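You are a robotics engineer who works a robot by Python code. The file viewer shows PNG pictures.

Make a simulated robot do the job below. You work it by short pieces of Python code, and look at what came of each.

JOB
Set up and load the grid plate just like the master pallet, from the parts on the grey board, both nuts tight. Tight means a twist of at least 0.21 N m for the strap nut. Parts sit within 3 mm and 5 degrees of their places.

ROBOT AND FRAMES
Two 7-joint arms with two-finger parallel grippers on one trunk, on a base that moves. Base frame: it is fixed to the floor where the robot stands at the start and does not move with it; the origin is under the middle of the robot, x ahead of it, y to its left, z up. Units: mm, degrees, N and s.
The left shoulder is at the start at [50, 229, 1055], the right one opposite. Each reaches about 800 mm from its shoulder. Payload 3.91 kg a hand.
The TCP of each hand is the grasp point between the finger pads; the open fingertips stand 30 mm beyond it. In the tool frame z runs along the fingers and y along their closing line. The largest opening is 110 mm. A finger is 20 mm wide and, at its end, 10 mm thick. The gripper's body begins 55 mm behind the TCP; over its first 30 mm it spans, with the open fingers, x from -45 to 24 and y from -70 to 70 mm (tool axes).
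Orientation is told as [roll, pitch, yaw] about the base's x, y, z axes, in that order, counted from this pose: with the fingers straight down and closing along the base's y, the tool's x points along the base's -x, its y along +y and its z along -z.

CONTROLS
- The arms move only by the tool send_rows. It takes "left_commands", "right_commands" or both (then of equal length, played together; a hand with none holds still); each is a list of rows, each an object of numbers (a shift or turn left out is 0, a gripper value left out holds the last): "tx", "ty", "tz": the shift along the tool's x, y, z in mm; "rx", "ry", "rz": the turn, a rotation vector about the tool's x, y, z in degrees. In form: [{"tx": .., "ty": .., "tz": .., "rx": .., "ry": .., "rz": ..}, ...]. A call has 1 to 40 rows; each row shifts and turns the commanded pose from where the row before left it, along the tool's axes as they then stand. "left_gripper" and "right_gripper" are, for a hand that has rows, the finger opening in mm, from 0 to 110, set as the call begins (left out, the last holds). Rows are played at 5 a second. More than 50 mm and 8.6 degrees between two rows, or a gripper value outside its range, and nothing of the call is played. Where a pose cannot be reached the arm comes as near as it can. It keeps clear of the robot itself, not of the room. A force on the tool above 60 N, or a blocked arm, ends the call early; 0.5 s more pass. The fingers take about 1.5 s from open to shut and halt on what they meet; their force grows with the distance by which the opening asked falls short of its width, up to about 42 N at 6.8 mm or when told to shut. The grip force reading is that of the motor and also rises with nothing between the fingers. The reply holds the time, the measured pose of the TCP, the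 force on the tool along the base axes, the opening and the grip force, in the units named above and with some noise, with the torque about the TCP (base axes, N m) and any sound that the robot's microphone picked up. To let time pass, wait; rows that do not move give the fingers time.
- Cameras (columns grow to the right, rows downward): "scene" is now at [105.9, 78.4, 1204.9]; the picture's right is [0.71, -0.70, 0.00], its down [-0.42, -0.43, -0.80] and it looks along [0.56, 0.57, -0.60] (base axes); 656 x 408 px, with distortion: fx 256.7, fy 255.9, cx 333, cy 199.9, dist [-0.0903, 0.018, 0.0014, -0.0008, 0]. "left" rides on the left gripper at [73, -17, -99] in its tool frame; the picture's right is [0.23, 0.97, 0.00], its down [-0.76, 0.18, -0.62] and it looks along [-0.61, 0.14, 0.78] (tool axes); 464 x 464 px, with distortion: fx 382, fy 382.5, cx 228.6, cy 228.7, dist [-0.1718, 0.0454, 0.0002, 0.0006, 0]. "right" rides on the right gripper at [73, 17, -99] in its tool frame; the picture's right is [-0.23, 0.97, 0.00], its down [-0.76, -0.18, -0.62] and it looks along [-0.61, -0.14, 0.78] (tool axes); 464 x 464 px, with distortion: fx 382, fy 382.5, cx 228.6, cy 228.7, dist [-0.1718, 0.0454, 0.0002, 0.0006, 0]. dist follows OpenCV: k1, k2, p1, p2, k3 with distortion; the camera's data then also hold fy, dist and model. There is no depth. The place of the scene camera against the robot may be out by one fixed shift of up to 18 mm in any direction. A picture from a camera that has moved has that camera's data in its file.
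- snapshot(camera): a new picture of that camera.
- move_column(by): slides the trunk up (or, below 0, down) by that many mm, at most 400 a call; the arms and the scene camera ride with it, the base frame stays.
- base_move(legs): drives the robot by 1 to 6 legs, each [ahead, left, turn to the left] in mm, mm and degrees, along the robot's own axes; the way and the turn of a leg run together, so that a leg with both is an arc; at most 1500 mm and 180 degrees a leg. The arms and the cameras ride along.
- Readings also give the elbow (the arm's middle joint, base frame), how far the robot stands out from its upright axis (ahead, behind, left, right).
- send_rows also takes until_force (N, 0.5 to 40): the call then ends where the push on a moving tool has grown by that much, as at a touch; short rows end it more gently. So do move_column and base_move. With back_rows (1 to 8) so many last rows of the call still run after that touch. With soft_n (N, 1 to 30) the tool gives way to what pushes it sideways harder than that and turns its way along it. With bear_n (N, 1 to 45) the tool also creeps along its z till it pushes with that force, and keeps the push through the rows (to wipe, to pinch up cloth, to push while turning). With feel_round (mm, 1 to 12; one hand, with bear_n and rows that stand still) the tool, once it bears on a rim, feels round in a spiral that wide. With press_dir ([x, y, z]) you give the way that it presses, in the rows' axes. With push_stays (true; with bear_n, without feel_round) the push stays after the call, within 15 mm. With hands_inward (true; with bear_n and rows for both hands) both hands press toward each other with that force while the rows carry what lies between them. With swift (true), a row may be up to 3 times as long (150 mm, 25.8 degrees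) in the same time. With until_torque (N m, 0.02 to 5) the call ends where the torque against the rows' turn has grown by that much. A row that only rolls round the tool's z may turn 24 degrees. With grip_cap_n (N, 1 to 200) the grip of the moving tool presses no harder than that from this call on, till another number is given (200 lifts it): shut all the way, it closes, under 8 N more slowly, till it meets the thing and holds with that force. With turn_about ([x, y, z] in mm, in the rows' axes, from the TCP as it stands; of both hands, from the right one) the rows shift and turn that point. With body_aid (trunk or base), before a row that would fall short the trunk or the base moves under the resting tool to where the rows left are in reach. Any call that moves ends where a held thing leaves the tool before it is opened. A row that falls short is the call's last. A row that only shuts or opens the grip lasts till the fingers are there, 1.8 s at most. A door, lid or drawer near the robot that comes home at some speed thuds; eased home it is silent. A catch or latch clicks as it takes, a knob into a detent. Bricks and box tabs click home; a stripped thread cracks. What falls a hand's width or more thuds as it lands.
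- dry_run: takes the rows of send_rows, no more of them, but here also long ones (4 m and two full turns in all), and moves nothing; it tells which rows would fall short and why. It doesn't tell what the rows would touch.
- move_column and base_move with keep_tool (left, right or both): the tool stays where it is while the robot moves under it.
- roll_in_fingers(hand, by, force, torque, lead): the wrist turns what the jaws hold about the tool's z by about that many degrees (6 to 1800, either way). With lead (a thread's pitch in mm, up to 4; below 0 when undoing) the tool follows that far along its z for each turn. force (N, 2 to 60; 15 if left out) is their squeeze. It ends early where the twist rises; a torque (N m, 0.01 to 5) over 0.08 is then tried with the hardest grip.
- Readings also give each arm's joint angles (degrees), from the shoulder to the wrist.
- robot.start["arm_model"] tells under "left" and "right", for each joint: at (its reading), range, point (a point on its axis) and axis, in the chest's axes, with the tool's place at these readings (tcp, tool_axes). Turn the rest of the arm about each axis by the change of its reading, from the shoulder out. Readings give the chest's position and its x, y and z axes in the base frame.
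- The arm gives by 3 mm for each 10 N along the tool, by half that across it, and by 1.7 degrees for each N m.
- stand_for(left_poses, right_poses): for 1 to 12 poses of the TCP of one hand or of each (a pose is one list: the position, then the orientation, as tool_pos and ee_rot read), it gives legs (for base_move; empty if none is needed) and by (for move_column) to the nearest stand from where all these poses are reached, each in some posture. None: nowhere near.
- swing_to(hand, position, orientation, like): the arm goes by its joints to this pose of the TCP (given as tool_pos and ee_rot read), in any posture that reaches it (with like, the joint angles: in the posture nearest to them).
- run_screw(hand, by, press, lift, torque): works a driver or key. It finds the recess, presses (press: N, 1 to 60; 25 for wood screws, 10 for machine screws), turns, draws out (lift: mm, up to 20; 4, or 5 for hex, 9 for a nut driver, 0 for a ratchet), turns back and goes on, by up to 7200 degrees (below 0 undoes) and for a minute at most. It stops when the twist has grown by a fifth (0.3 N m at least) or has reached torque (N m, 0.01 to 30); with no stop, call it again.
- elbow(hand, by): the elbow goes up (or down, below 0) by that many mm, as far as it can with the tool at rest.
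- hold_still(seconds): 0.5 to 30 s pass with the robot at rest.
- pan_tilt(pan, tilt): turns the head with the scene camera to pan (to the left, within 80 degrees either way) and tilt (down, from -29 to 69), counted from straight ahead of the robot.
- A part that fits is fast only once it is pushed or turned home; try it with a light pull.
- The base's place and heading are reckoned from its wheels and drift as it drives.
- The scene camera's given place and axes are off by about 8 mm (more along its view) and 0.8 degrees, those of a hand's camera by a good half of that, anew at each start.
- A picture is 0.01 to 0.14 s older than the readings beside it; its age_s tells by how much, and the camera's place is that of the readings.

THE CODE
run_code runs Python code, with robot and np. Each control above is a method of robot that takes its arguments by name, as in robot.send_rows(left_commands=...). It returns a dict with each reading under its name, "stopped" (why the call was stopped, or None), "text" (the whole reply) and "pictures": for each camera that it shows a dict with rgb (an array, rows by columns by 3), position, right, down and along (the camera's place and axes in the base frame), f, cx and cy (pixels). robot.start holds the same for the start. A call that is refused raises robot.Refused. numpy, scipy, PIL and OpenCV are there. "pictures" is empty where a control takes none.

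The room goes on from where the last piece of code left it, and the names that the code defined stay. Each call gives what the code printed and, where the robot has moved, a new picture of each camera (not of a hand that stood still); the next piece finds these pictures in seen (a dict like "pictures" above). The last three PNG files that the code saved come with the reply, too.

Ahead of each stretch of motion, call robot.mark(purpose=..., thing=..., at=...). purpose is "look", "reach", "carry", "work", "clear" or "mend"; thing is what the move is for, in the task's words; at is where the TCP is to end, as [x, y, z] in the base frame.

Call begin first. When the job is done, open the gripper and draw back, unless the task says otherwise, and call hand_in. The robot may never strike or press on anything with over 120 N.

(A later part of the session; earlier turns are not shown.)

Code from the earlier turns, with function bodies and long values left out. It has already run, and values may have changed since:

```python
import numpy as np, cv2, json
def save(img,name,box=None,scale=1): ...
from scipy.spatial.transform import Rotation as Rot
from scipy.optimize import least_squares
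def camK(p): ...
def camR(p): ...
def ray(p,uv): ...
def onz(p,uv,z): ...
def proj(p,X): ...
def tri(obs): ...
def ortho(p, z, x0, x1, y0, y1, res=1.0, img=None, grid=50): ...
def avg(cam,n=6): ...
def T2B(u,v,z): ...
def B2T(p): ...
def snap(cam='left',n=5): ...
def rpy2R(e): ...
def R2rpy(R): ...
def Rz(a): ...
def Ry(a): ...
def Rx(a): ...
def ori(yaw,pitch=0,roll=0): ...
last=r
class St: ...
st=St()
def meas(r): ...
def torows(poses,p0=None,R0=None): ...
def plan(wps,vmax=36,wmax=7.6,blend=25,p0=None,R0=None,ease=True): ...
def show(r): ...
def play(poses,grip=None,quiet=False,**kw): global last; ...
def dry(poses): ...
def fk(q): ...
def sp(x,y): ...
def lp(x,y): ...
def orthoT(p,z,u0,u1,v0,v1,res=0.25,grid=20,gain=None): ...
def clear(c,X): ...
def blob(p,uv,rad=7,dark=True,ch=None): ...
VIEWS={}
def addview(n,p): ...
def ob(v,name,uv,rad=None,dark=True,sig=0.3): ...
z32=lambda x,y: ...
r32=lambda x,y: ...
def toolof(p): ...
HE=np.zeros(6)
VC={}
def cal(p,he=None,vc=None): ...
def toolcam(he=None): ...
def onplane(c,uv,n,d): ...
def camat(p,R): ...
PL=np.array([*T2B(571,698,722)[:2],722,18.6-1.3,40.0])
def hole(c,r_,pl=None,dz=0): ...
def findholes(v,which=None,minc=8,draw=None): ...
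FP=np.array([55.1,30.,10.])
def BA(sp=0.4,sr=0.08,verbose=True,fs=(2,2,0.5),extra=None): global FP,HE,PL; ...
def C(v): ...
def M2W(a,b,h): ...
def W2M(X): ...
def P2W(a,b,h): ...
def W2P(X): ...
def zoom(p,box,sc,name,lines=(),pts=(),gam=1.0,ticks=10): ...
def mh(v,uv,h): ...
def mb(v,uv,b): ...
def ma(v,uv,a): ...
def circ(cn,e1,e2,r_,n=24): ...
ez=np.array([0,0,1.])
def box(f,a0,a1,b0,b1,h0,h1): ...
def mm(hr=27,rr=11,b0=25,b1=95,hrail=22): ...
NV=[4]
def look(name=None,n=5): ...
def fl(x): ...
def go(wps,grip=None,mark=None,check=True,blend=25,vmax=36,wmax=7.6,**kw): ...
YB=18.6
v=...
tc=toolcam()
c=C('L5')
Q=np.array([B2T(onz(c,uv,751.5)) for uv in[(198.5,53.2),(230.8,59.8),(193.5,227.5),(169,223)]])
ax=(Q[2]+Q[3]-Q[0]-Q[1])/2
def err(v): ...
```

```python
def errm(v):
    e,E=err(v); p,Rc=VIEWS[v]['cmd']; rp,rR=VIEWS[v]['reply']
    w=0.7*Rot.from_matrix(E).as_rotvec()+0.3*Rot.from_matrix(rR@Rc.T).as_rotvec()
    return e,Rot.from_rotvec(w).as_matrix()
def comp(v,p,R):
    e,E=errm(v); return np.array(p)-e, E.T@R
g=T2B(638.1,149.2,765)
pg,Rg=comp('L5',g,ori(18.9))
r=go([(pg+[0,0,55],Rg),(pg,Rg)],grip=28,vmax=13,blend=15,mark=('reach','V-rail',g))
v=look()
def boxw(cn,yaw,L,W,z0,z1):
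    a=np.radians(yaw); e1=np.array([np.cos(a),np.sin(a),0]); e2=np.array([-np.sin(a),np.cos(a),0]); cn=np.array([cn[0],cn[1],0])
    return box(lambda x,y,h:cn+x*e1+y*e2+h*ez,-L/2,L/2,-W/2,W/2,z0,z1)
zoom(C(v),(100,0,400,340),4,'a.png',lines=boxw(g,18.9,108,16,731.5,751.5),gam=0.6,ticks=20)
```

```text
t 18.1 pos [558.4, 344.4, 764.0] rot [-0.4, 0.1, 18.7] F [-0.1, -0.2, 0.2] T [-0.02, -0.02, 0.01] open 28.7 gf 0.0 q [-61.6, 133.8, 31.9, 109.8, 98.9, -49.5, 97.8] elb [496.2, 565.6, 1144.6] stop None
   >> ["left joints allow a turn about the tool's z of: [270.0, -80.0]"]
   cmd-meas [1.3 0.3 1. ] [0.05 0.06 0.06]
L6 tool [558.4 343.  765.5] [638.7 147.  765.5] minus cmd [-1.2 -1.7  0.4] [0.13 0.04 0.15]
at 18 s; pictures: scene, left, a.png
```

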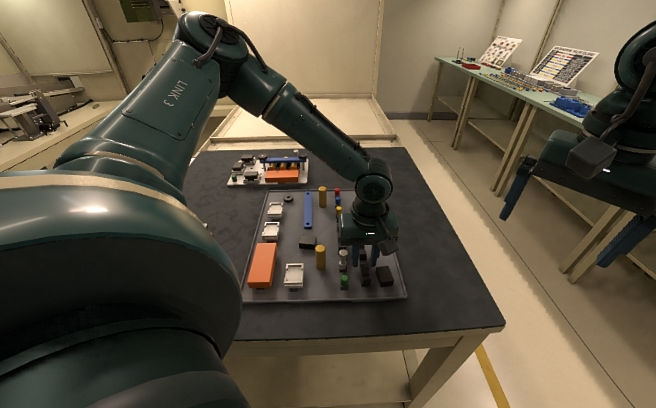

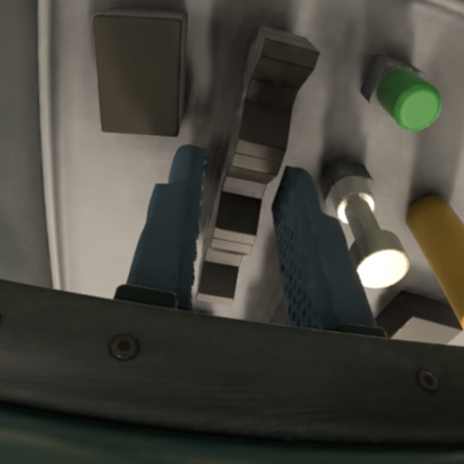

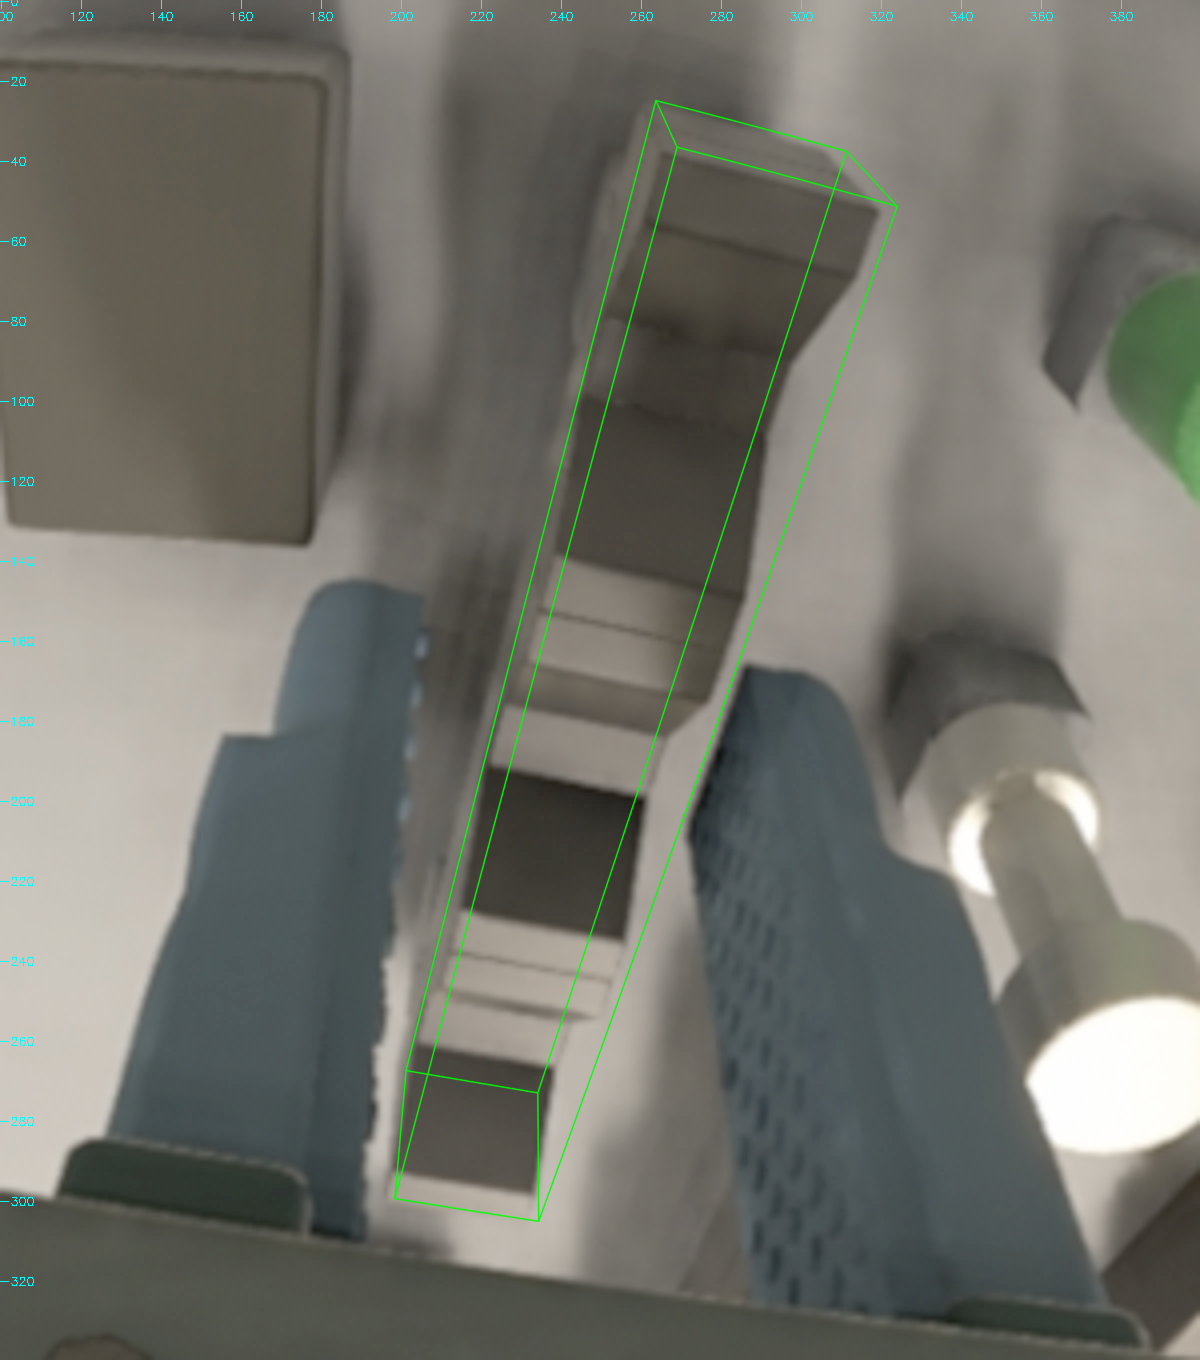

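```python
tc=toolcam()
for uv in[(205.5,148.5),(286,166),(272,206)]: print(onplane(tc,uv,[0,0,1],FP[1]).round(2))
def fitpart(pairs,x0=(0,0,15,0),free=(0,1,2,3),cam=None):
    """pairs: (model xyz in tool-like axes, uv); returns tool-frame x,y,z,yaw"""
    cam=cam or toolcam(); M=np.array([p[0] for p in pairs],float); uv=np.array([p[1] for p in pairs],float); x0=np.array(x0,float); free=list(free)
    def f(y):
        x=x0.copy(); x[free]=y; return (proj(cam,M@Rz(x[3]).T+x[:3])-uv).ravel()
    o=least_squares(f,x0[free]); x=x0.copy(); x[free]=o.x
    print('part',x.round(2),'res',o.fun.round(1)); return x
railm=[(54,-8,0),(54,8,0),(-54,-8,0),(-54,8,0),(18,-8,0),(18,8,0),(-18,-8,0),(-18,8,0)]
x=fitpart(list(zip(railm,[(265,37.5),(319.5,52),(197.5,299),(233.5,305),(234,152),(281,162.5),(212,238),(252.5,245)])))
zoom(C('L6'),(190,130,300,310),7,'a.png',gam=0.6)
```

```text
[  9.54 -15.28  29.28]
[ 9.29 15.32 29.28]
[-9.35 15.44 29.28]
part [-0.08  1.37 13.97 -0.27] res [-0.9  0.3 -0.2  0.1 -0.9  0.7 -1.   0.2  0.2  0.3  1.1 -0.2  0.4 -0.7  1.2 -0.5]
at 18 s; pictures: a.png
```

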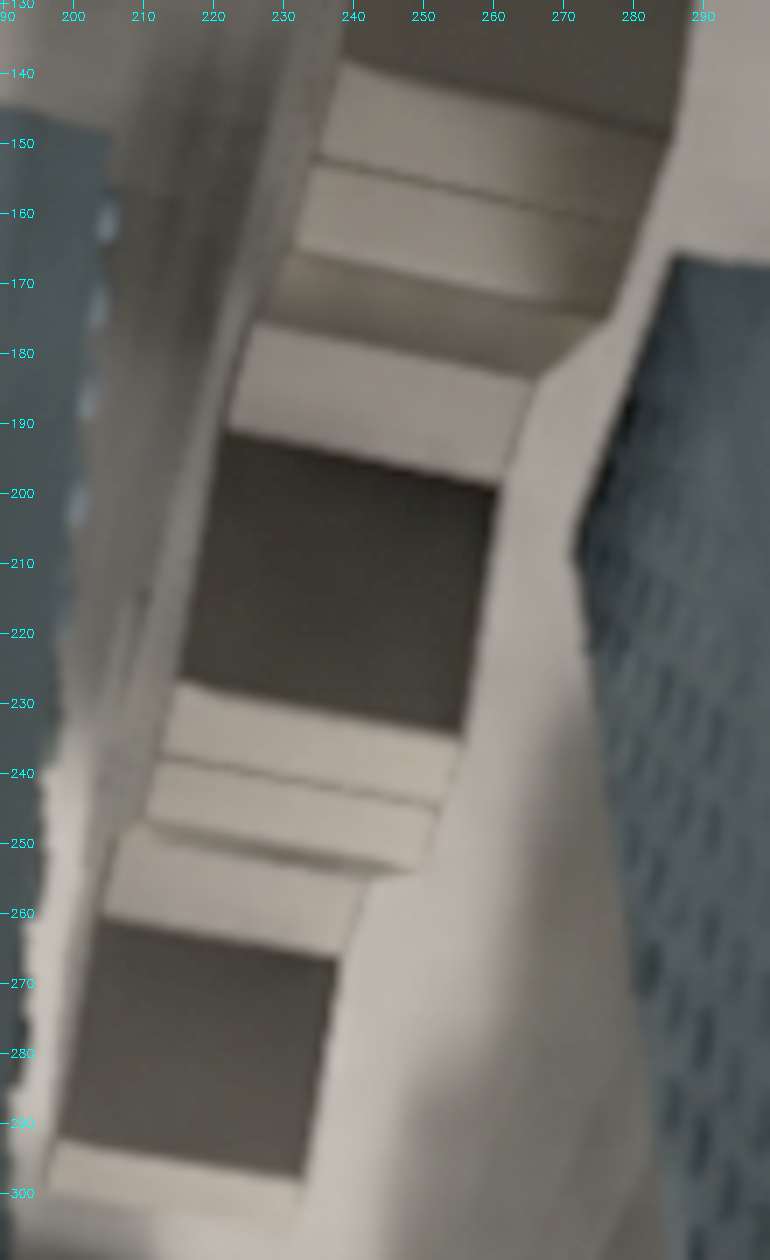

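```python
def rel(dx=0,dy=0,dz=0,drz=0):
    return st.p+st.R@np.array([dx,dy,dz]), st.R@Rz(drz)
def shut(dx=0,dy=0,dz=0,drz=0,grip=0,n=3,**kw):
    q=rel(dx,dy,dz,drz); return play([q]*n,grip=grip,**kw)
r=shut(dy=1.3,drz=-0.25)
p0=st.p.copy()
robot.mark(purpose='carry',thing='V-rail',at=fl(P2W(40,40,33.5)))
r=play([(p0+[0,0,z],st.R) for z in(3,9,18,32,50,65)])
v=look()
zoom(C(v),(100,0,400,340),4,'a.png',gam=0.6,ticks=20)
```

```text
t 18.8 pos [558.2, 344.3, 764.4] rot [-0.4, 0.1, 18.7] F [-0.1, -0.8, -0.8] T [0.01, -0.01, -0.02] open 15.1 gf 42.1 q [-61.5, 133.5, 31.7, 110.0, 98.7, -49.5, 97.8] elb [495.1, 569.9, 1145.7] stop None
   >> ["left joints allow a turn about the tool's z of: [270.0, -80.0]"]
   cmd-meas [1.  1.6 0.6] [0.05 0.06 0.31]
t 20.5 pos [556.2, 346.2, 829.8] rot [-0.4, 0.1, 18.7] F [0.1, 0.6, -0.2] T [0.01, -0.03, -0.02] open 15.1 gf 42.4 q [-51.4, 130.4, 32.9, 113.2, 104.8, -58.0, 94.6] elb [475.2, 592.2, 1168.6] stop None
   >> ["left joints allow a turn about the tool's z of: [270.0, -80.0]"]
   cmd-meas [ 3.  -0.3  0.2] [0.05 0.06 0.31]
L7 tool [555.6 346.8 830.3] [637.2 151.5 830.3] minus cmd [-3.6  0.9  0.3] [ 0.06 -0.02 -0.07]
at 20 s; pictures: scene, left, a.png
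```

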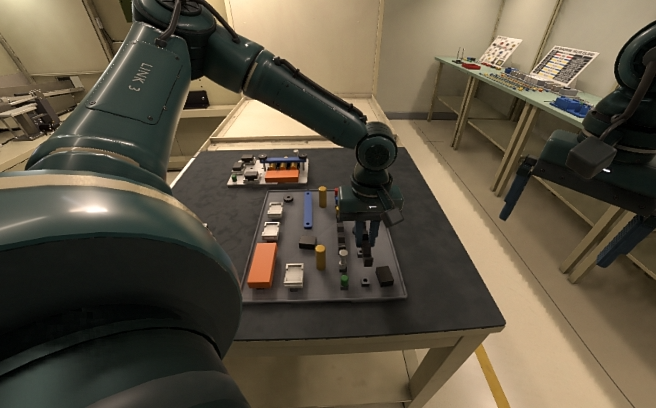

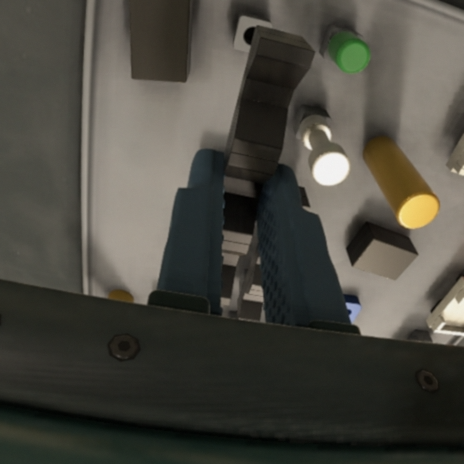

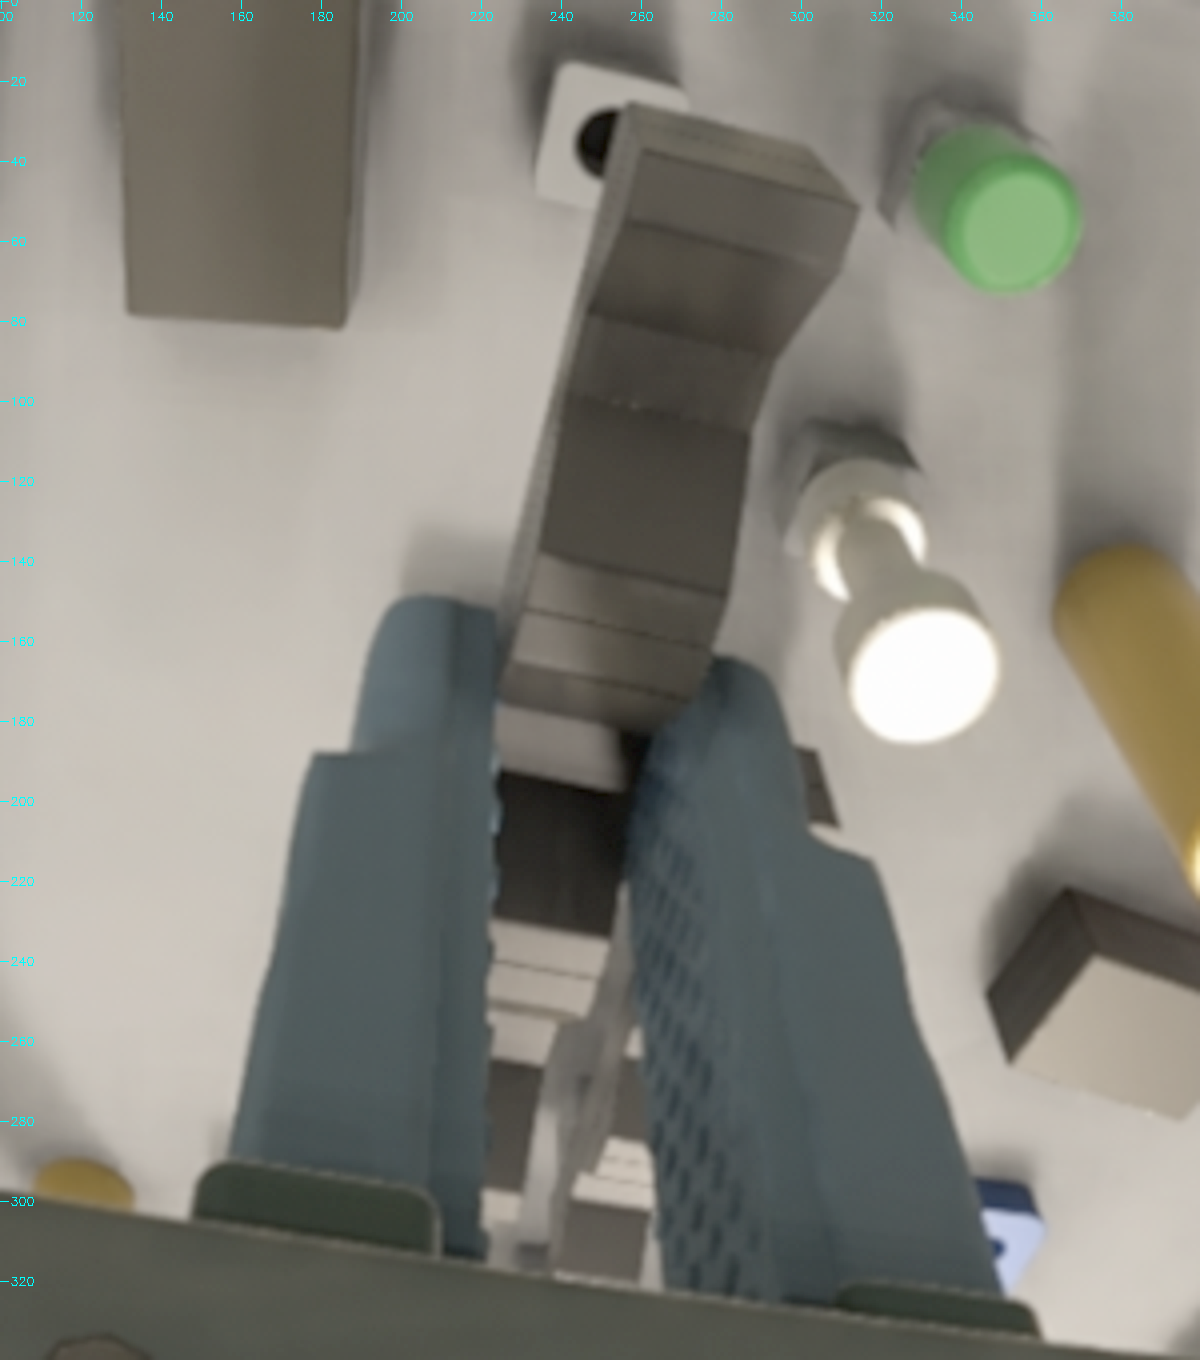

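```python
print('holder hole',B2T(onz(C('L7'),(252,35.5),731)))
hp=fitpart(list(zip([railm[i] for i in(0,1,4,5,7)],[(259.7,37),(314.7,51),(230.5,152),(277,162.5),(249.7,244.7)])),x0=(0,0,14,0))
YP=PL[3]
tgt=P2W(40,40,34+22)
r=go([(st.p+[0,0,32],st.R),(np.r_[tgt[:2],862],ori(YP)),(tgt,ori(YP))],blend=35)
v=look()
def hpts(): return [hole(i,j) for i in range(6) for j in range(4)]
zoom(C(v),(0,0,464,345),3,'a.png',pts=hpts(),ticks=20)
```

```text
holder hole [597.56 148.53 731.  ]
part [-0.14 -0.16 13.58 -0.07] res [-0.3 -0.   0.3  0.4 -0.8  0.   0.9 -0.4 -0.  -0.1]
t 24.8 pos [368.2, 815.9, 780.5] rot [0.0, 0.2, 17.1] F [0.0, 0.4, -0.4] T [-0.03, -0.05, -0.04] open 15.1 gf 42.0 q [-57.6, 26.5, 79.3, 110.0, 64.1, -103.9, 1.9] elb [87.9, 722.8, 904.8] stop None
   >> ["left joints allow a turn about the tool's z of: [170.0, -170.0]"]
   cmd-meas [ 0.1  1.7 -0.6] [ 0.06 -0.19  0.18]
L8 tool [366.8 816.1 781. ] [607.9 656.5 781. ] minus cmd [-1.5 -1.5  1.1] [ 0.03  0.19 -0.05]
at 25 s; pictures: scene, left, a.png
```

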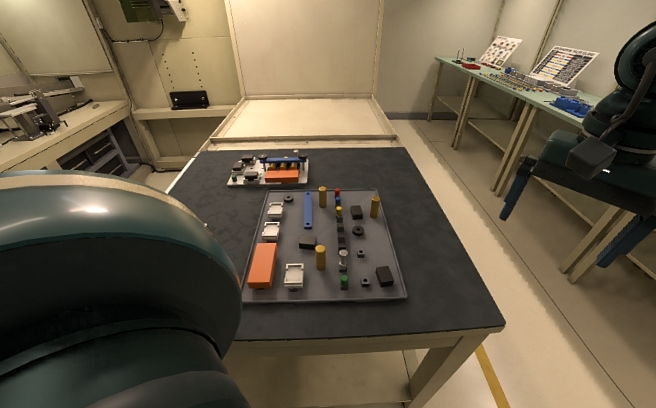

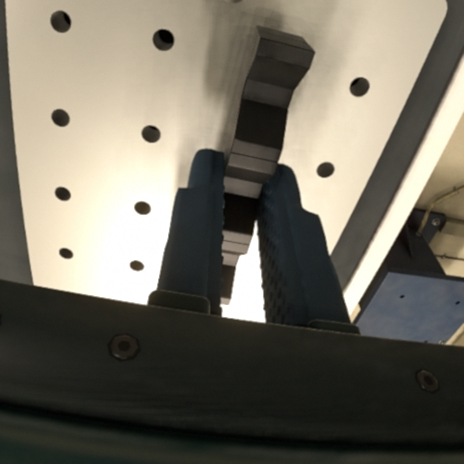

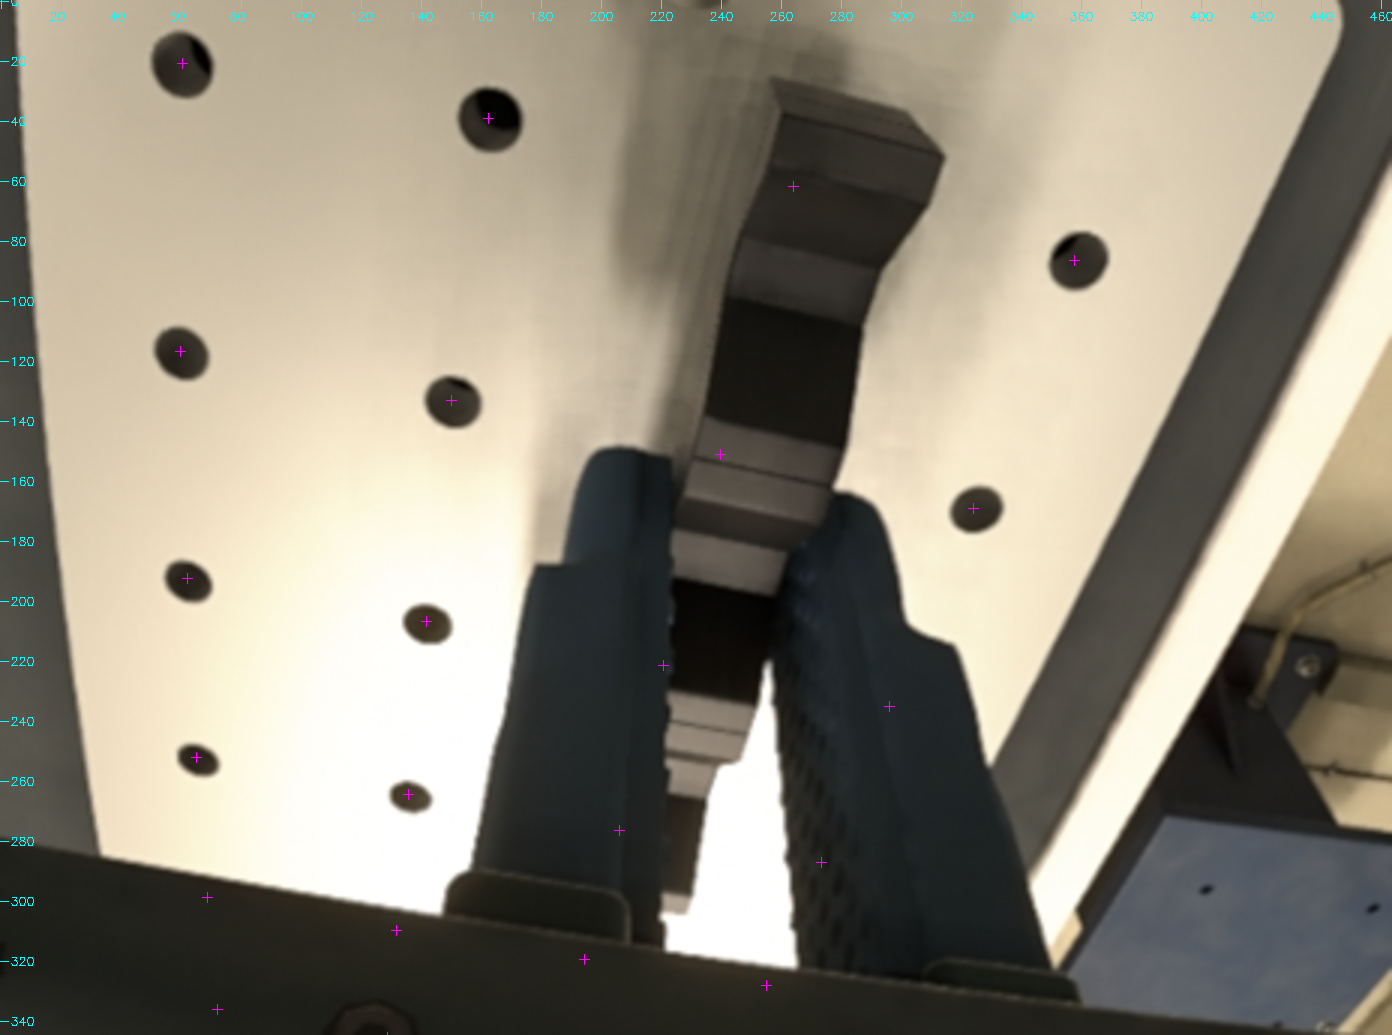

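```python
print(len(findholes('L8',[(0,0),(1,0),(0,2),(1,2),(2,2),(3,2),(0,3),(1,3),(2,3),(3,3)])))
VIEWS_BA=None
BA(sp=0.8,sr=0.12,verbose=False)
def locate(v,which,sp=1.0,sr=0.12):
    hs=findholes(v,which); p=VIEWS[v]
    X=np.array([hole(a,b) for a,b,_ in hs]); uv=np.array([h[2] for h in hs])
    o=least_squares(lambda x:np.r_[(proj(cal(p,HE,x),X)-uv).ravel()/0.25,x[:3]/sp,x[3:]/sr],np.zeros(6),loss='soft_l1',f_scale=2)
    VC[v]=o.x; t,R=tool(v)
    print(v,len(hs),'holes; corr',o.x.round(2),'maxres px',np.abs(o.fun[:-6]).max().round(1)*0.25,'| tool in plate',W2P(t).round(2),'rpy',(R2rpy(R)-[0,0,PL[3]]).round(2))
    return t,R
def tool(v):
    t,R=toolof(VIEWS[v]); vc=VC.get(v,np.zeros(6)); return t+vc[:3], Rot.from_rotvec(np.radians(vc[3:])).as_matrix()@R
t,R=locate('L8',[(0,0),(1,0),(0,2),(1,2),(2,2),(3,2),(0,3),(1,3),(2,3),(3,3)])
hp=fitpart(list(zip([railm[i] for i in(0,1,4,5,7)],[(259.7,37),(314.7,51.5),(230.5,152),(277,162.5),(249.7,244.7)])),x0=(0,0,14,0))
for sx in(40,-40): print(W2P(t+R@(Rz(hp[3])@[sx,0,32]+hp[:3])))
```

```text
10
HE [-0.94 -3.38  2.31  0.13  0.23  0.14] sd [0.66 0.42 1.96 0.1  0.1  0.11] cost 11.7 n 103
PL [317.97 844.   724.43  17.33  40.  ] [570.6 698.5 724.4] [0.7  0.63 2.03 0.15 0.03] FP [55.85 29.21  9.74] [0.48 1.69 0.16]
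outl []
L1 [ 0.18 -0.27  0.21 -0.03  0.02  0.05]
L2 [ 0.08  0.15 -0.35  0.01  0.04  0.03]
L3 [-0.19  0.03  0.42 -0.01 -0.03 -0.04]
L4 [-0.17  0.11  0.25  0.01  0.03  0.04]
L5 [-0.06  0.09 -0.17 -0.   -0.04 -0.06]
L6 [ 0.  0.  0.  0. -0. -0.]
L7 [-0. -0.  0. -0.  0. -0.]
L8 [ 0.17 -0.11 -0.36  0.03  0.02 -0.04]
L8 10 holes; corr [ 0.18 -0.11 -0.37  0.03  0.02 -0.04] maxres px 0.125 | tool in plate [38.4  41.32 56.21] rpy [ 0.12  0.19 -0.14]
part [-0.12 -0.21 13.45 -0.04] res [-0.2  0.2  0.3  0.2 -0.8  0.1  0.8 -0.3 -0.1 -0.1]
[-1.63 41.37 10.89]
[78.37 41.51 10.63]
at 25 s; pictures: none, as the robot has not moved
```

```python
def aim(v,pt_tool,target,Rt=None):
    """commanded pose that brings tool-frame point to target, from the vision-located pose of view v"""
    t,R=tool(v); pc,Rc=VIEWS[v]['cmd']
    Rt=R if Rt is None else Rt
    tt=np.array(target)-Rt@np.array(pt_tool,float)
    return pc+(tt-t), (Rt@R.T)@Rc
pt=np.array([hp[0],hp[1],hp[2]+20])
q=aim('L8',pt,P2W(40,40,14.5),ori(PL[3])@Rz(-hp[3]))
r=play([(st.p+(q[0]-st.p)*[1,1,0.5],q[1]),q,q])
v=look()
t,R=locate(v,[(0,0),(1,0),(0,2),(1,2),(2,2),(3,2),(0,3),(1,3),(2,3),(3,3)])
for sx in(40,-40): print(W2P(t+R@(Rz(hp[3])@[sx,0,20]+hp[:3])))
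```

```text
t 25.5 pos [370.0, 818.5, 770.9] rot [0.1, -0.2, 17.5] F [0.6, 0.2, -0.7] T [0.0, -0.01, -0.01] open 15.1 gf 41.6 q [-57.0, 26.1, 78.1, 109.1, 63.0, -102.4, 1.5] elb [89.4, 719.2, 906.7] stop None
   >> ["left joints allow a turn about the tool's z of: [170.0, -180.0]"]
   cmd-meas [-0.8  1.   0.7] [-0.21 -0.05 -0.12]
L9 tool [368.4 818.6 773. ] [610.3 658.3 773. ] minus cmd [-0.8 -0.9  1.3] [0.33 0.05 0.2 ]
L9 9 holes; corr [-0.49 -0.43 -1.56  0.    0.06 -0.02] maxres px 0.075 | tool in plate [40.02 39.54 46.97] rpy [ 0.23 -0.18  0.22]
[ 0.25 39.8  13.4 ]
[80.25 39.43 13.64]
at 25 s; pictures: scene, left
```

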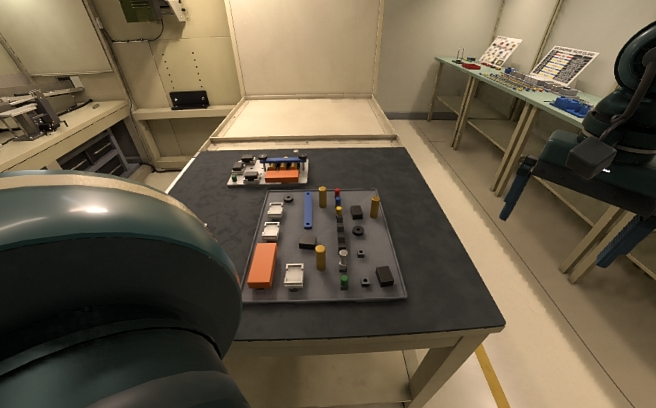

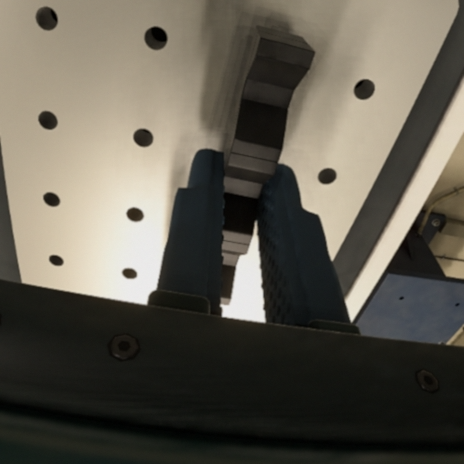

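```python
q=aim('L9',pt,P2W(40,40,-2))
p0=st.p.copy(); D=q[0]-p0
r=play([(p0+D*[1,1,f],st.R) for f in np.linspace(0,1,7)[1:]],until_force=10)
v=look()
H1=[(0,0),(1,0),(0,2),(1,2),(2,2),(3,2),(0,3),(1,3),(2,3),(3,3)]
t,R=locate(v,H1)
for sx in(40,-40): print(W2P(t+R@(Rz(hp[3])@[sx,0,20]+hp[:3])))
```

```text
t 27.0 pos [370.7, 819.3, 759.2] rot [-0.2, 0.2, 17.4] F [-0.3, 1.0, 6.8] T [-0.12, 0.23, -0.01] open 15.1 gf 41.6 q [-56.4, 25.9, 76.4, 107.9, 62.2, -101.1, 0.9] elb [91.1, 718.3, 901.8] stop None
   >> ["left joints allow a turn about the tool's z of: [170.0, -180.0]"]
   cmd-meas [-1.6 -0.3 -3.1] [ 0.19 -0.34 -0.02]
L10 tool [367.6 817.6 760.7] [609.2 657.6 760.7] minus cmd [-1.5 -1.5  4.6] [-0.16  0.23  0.14]
L10 10 holes; corr [ 0.86  0.17 -0.79  0.02  0.02 -0.  ] maxres px 0.15 | tool in plate [40.35 40.08 35.51] rpy [-0.18  0.1   0.19]
[ 0.42 40.56  2.13]
[80.41 40.24  1.99]
at 27 s; pictures: scene, left
```

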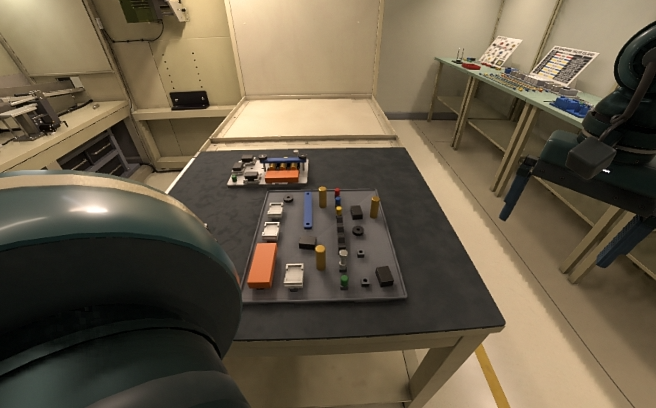

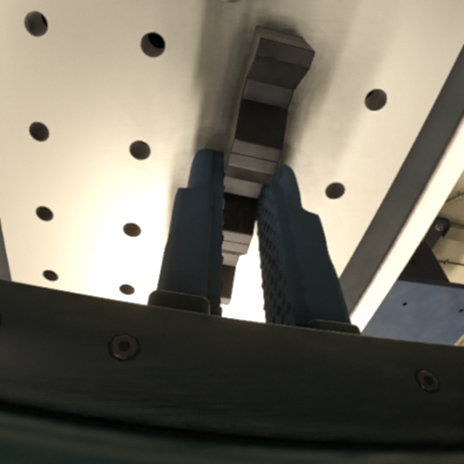

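```python
p0=st.p.copy()
r=play([(p0+[0,0,-z],st.R) for z in(1.5,3,4.5,4.5)],until_force=18)
v=look()
t,R=locate(v,H1)
zoom(C(v),(200,10,350,200),6,'a.png',gam=0.6,lines=box(P2W,-14,94,32,48,0,20))
```

```text
t 28.0 pos [370.7, 819.4, 759.2] rot [-0.3, 0.2, 17.4] F [0.3, -1.7, 16.3] T [-0.19, 0.27, 0.01] open 15.1 gf 42.7 q [-56.3, 26.0, 76.4, 107.6, 62.2, -101.0, 0.8] elb [92.3, 714.1, 900.4] stop None
   >> ["left joints allow a turn about the tool's z of: [170.0, -180.0]"]
   cmd-meas [-1.6 -0.4 -7.6] [ 0.29 -0.31 -0.02]
L11 tool [367.6 817.7 760.7] [609.2 657.7 760.7] minus cmd [-1.5 -1.4  9.1] [-0.23  0.21  0.13]
L11 10 holes; corr [ 0.84  0.15 -0.78  0.02  0.03 -0.  ] maxres px 0.125 | tool in plate [40.38 40.03 35.49] rpy [-0.24  0.1   0.18]
at 28 s; pictures: scene, a.png
```

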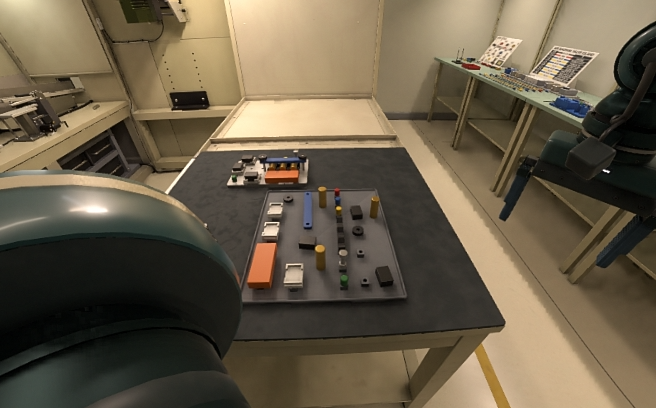

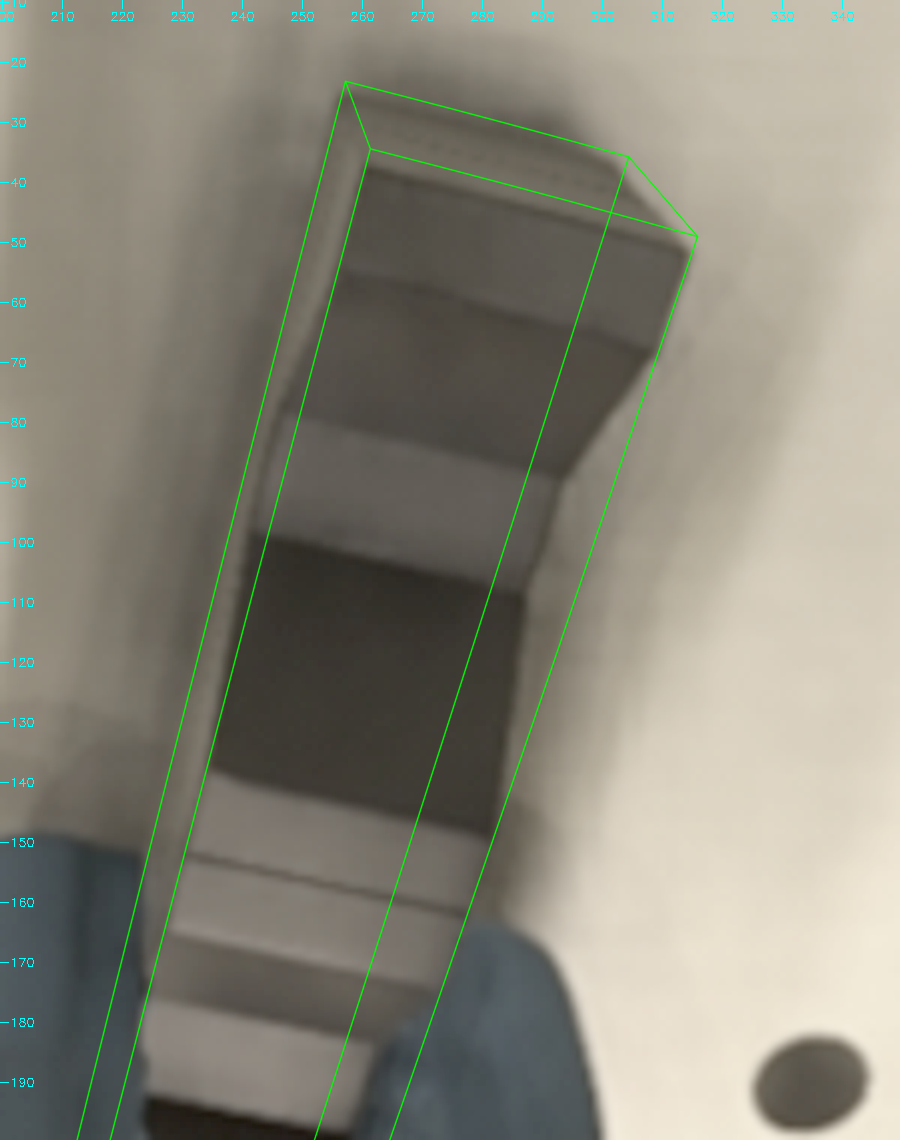

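```python
def unload(keep=1.0):
    mp,_=meas(last); dz=mp[2]-st.p[2]-keep
    if dz>1: play([(st.p+[0,0,dz],st.R)],quiet=True)
def release(grip,thing,up=40,wait=2,keep=0.5):
    robot.mark(purpose='clear',thing=thing,at=fl(meas(last)[0]+[0,0,up]))
    unload(keep); p0=st.p.copy()
    return play([(p0,st.R)]*wait+[(p0+[0,0,up*f],st.R) for f in(0.1,0.3,0.6,1.0)],grip=grip)
r=release(28,'V-rail',up=45)
v=look()
zoom(C(v),(100,0,400,300),4,'a.png',gam=0.6,ticks=20)
c=C('L1'); Q=np.array([B2T(onz(c,uv,751.8)) for uv in[(107,142),(119,133),(179,218),(190.5,211)]]); print(Q,Q.mean(0))
```

```text
t 30.4 pos [369.7, 817.4, 804.3] rot [-0.3, 0.0, 17.6] F [-0.4, -0.7, 0.1] T [-0.02, -0.01, -0.04] open 28.2 gf 0.0 q [-58.4, 27.9, 83.1, 110.5, 66.6, -107.0, 2.9] elb [93.7, 726.1, 913.8] stop None
   >> ["left joints allow a turn about the tool's z of: [170.0, -170.0]"]
   cmd-meas [-0.6  1.6 -0.6] [ 0.23 -0.12 -0.22]
L12 tool [367.8 818.4 806.7] [609.6 658.4 806.7] minus cmd [-1.3 -0.6  3. ] [-0.15  0.01  0.23]
[[673.19 186.13 751.8 ]
 [673.28 201.77 751.8 ]
 [780.7  186.7  751.8 ]
 [780.43 202.31 751.8 ]] [726.9  194.23 751.8 ]
at 30 s; pictures: scene, left, a.png
```

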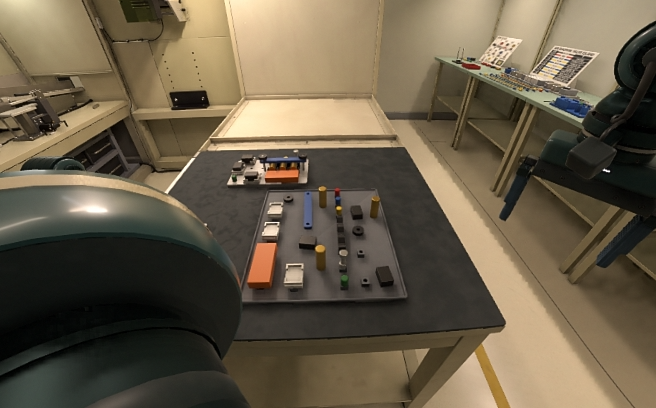

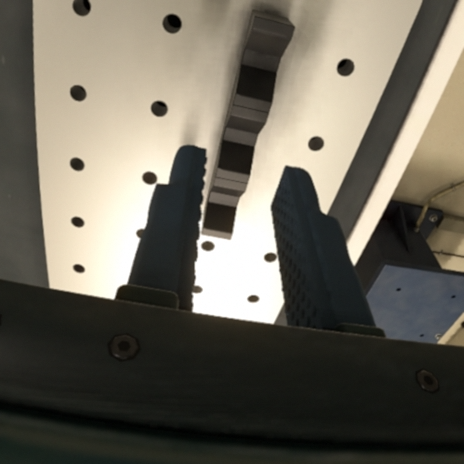

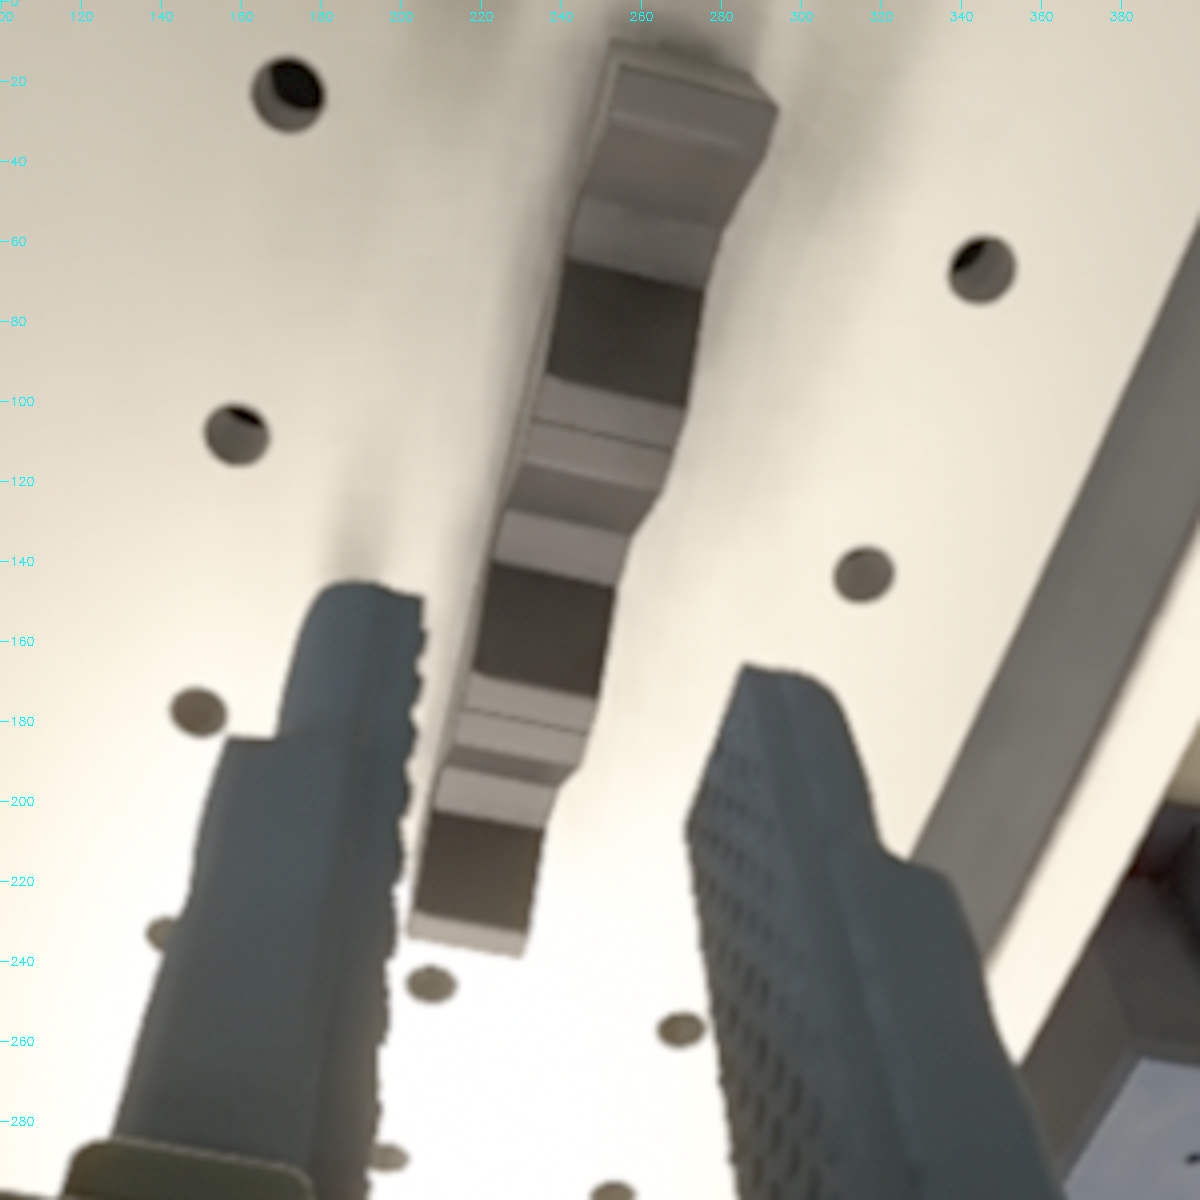

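```python
t,R=locate('L12',[(0,0),(1,0),(4,0),(0,2),(1,2),(2,2),(0,3),(1,3),(2,3),(3,3),(4,3),(4,1)])
def ph(v,uv,h): return W2P(onz(C(v),uv,PL[2]+h))
for h in(20,21,22): print([ph('L12',uv,h)[:2] for uv in[(254.3,15.7),(294.3,26),(201.5,234),(230,239),(250,108.5),(230.5,180)]])
print(W2P(tri([(C('L12'),(294.3,26)),(C('L11'),(314.7,51.5))])[0]),W2P(tri([(C('L12'),(230,239)),(C('L9'),(227.5,304))])[0]))
g=T2B(727,194.2,765)
E0=np.array([2.0,0.5,0])   # typical shortfall on the board
r=go([(st.p+[0,0,45],st.R),(g+E0+[0,0,85],ori(18.9)),(g+E0+[0,0,25],ori(18.9)),(g+E0,ori(18.9))],blend=35,mark=('reach','V-rail',g))
v=look()
zoom(C(v),(170,0,350,320),4.5,'a.png',lines=boxw(g,18.9,108,16,731.5,751.5)[:2],gam=0.6)
```

```text
L12 10 holes; corr [ 0.33 -0.97 -1.73  0.    0.05  0.02] maxres px 0.125 | tool in plate [39.97 40.29 80.54] rpy [-0.24 -0.09  0.31]
[array([-13.28,  47.74]), array([-13.42,  31.88]), array([95.55, 46.94]), array([95.36, 31.46]), array([23.26, 39.79]), array([59.73, 39.65])]
[array([-13.4 ,  47.83]), array([-13.54,  32.07]), array([94.73, 47.03]), array([94.54, 31.65]), array([22.91, 39.92]), array([59.15, 39.79])]
[array([-13.52,  47.91]), array([-13.66,  32.25]), array([93.92, 47.12]), array([93.73, 31.84]), array([22.56, 40.06]), array([58.56, 39.92])]
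[-13.25  31.84  19.42] [62.12 39.2  60.95]
t 34.5 pos [627.2, 416.5, 764.5] rot [0.0, 0.1, 18.6] F [0.1, -0.1, 1.0] T [-0.01, 0.01, -0.04] open 28.2 gf 0.0 q [-59.8, 126.1, 27.0, 97.8, 105.9, -51.6, 75.9] elb [478.7, 606.0, 1136.5] stop None
   >> ["left joints allow a turn about the tool's z of: [250.0, -110.0]"]
   cmd-meas [ 1.9 -0.1  0.5] [ 0.03 -0.09  0.3 ]
L13 tool [626.9 416.8 766.7] [727.1 195.1 766.7] minus cmd [-2.2  0.4  1.7] [ 0.03  0.02 -0.14]
at 35 s; pictures: scene, left, a.png
```

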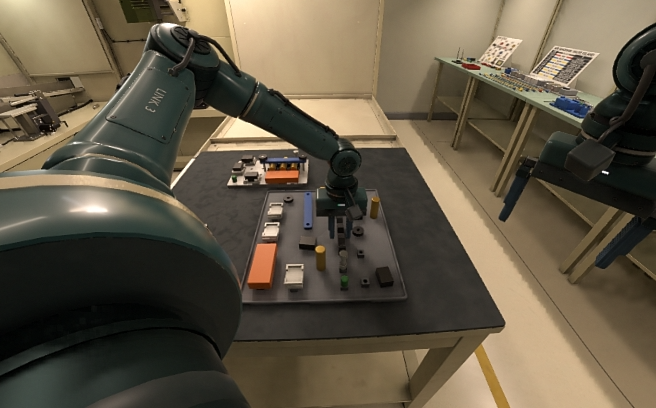

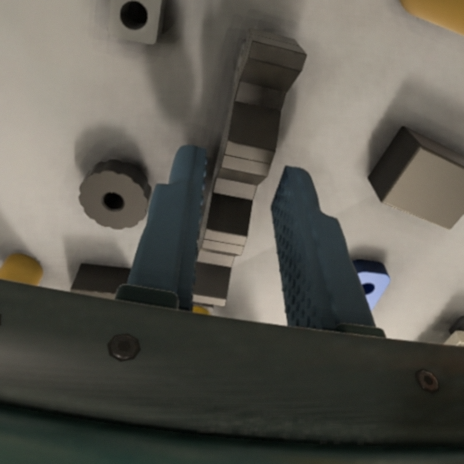

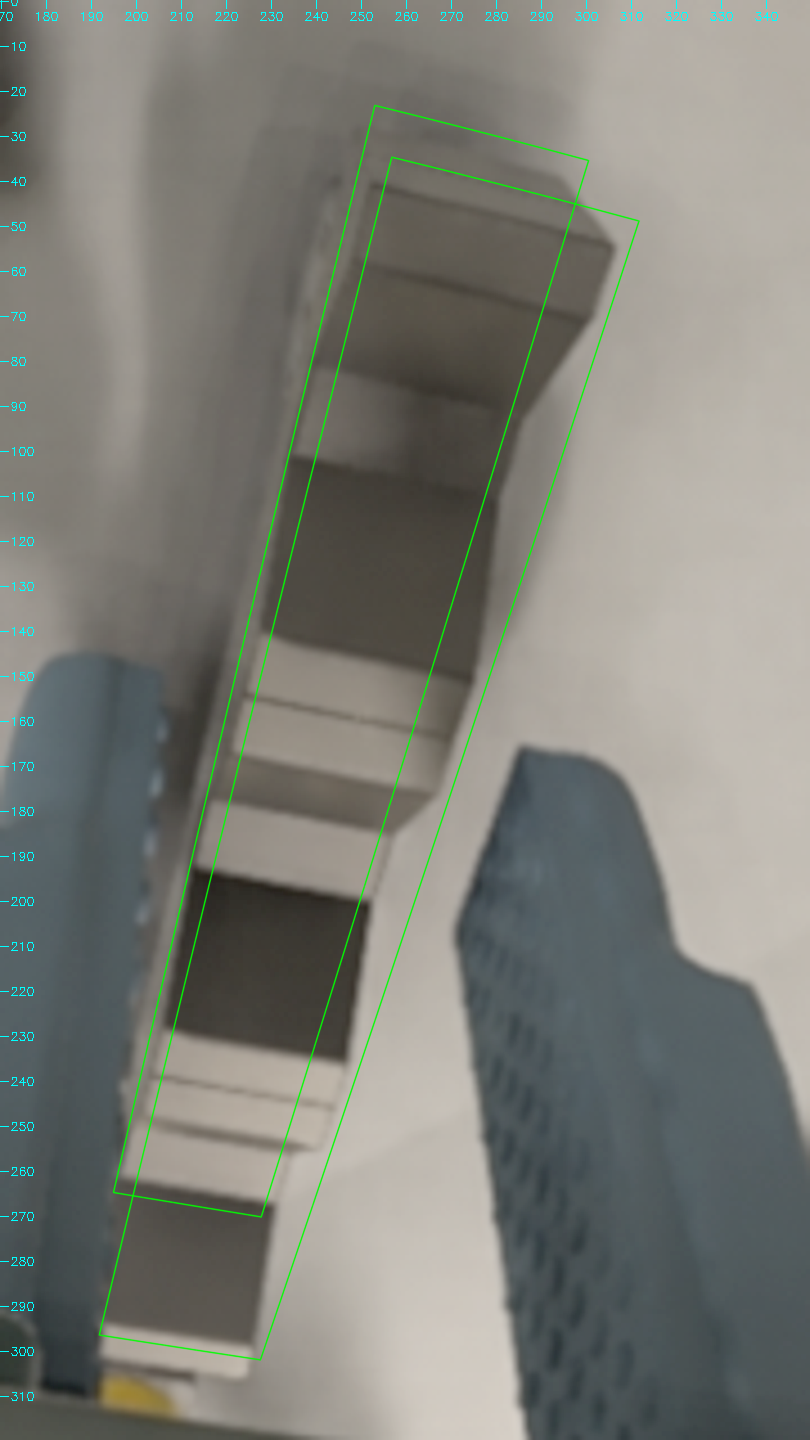

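```python
railm=[(53.8,-8,0),(53.8,8,0),(-53.8,-8,0),(-53.8,8,0),(18,-8,0),(18,8,0),(-18,-8,0),(-18,8,0)]
x=fitpart(list(zip([railm[i] for i in(0,1,3,4,5,6,7)],[(252,40.3),(306.3,54),(224.5,305.7),(224.3,154),(269.7,163.7),(203,238.8),(244.3,245.8)])))
def lift(zs=(3,9,18)):
    return [(st.p+[0,0,z],st.R) for z in zs]
def carry(wps,thing,at,lifts=(3,9,18),blend=35,**kw):
    L=lift(lifts); P=L+plan(wps,blend=blend,p0=L[-1][0],R0=L[-1][1],**kw)
    t_=dry(P)
    if not t_.startswith('every'): raise Exception('dry run: '+t_)
    robot.mark(purpose='carry',thing=thing,at=fl(at)); return play(P)
r=shut(dx=x[0],dy=x[1],drz=x[3])
assert 13<r['left_opening']<17
E1=np.array([1.0,1.4,0])
tgt=P2W(40,80,13.5+22+16)+E1
r=carry([(np.r_[st.p[:2],862],st.R),(np.r_[tgt[:2],862],ori(PL[3])),(tgt,ori(PL[3]))],'V-rail',P2W(40,80,35.5))
v=look()
zoom(C(v),(170,0,350,320),4.5,'a.png',gam=0.6)
```

```text
part [-1.3  -2.01 13.68 -0.18] res [-0.8  0.1  0.4  0.4 -0.2  0.  -1.  -0.2  1.6  0.  -0.  -0.4  0.  -0.2]
t 35.2 pos [631.2, 415.9, 765.4] rot [0.0, 0.2, 19.1] F [-0.8, -0.1, -0.1] T [-0.01, 0.0, 0.04] open 15.1 gf 41.7 q [-60.3, 126.5, 27.4, 97.0, 106.5, -51.7, 76.0] elb [484.1, 605.5, 1135.5] stop None
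   >> ["left joints allow a turn about the tool's z of: [250.0, -110.0]"]
   cmd-meas [-0.2 -0.9 -0.4] [ 0.07 -0.19 -0.02]
t 40.0 pos [382.1, 781.2, 776.1] rot [0.1, -0.2, 17.4] F [-0.3, -0.3, -1.2] T [0.01, -0.05, -0.01] open 15.1 gf 42.2 q [-55.6, 26.6, 75.5, 115.3, 62.9, -104.4, 8.4] elb [93.3, 717.1, 899.9] stop None
   >> ["left joints allow a turn about the tool's z of: [180.0, -170.0]"]
   cmd-meas [-1.1 -0.2 -0.2] [-0.16  0.16 -0.07]
L14 tool [381.4 781.5 776.9] [610.8 619.  776.9] minus cmd [0.5 0.5 1. ] [ 0.09 -0.11  0.13]
at 40 s; pictures: scene, left, a.png
```

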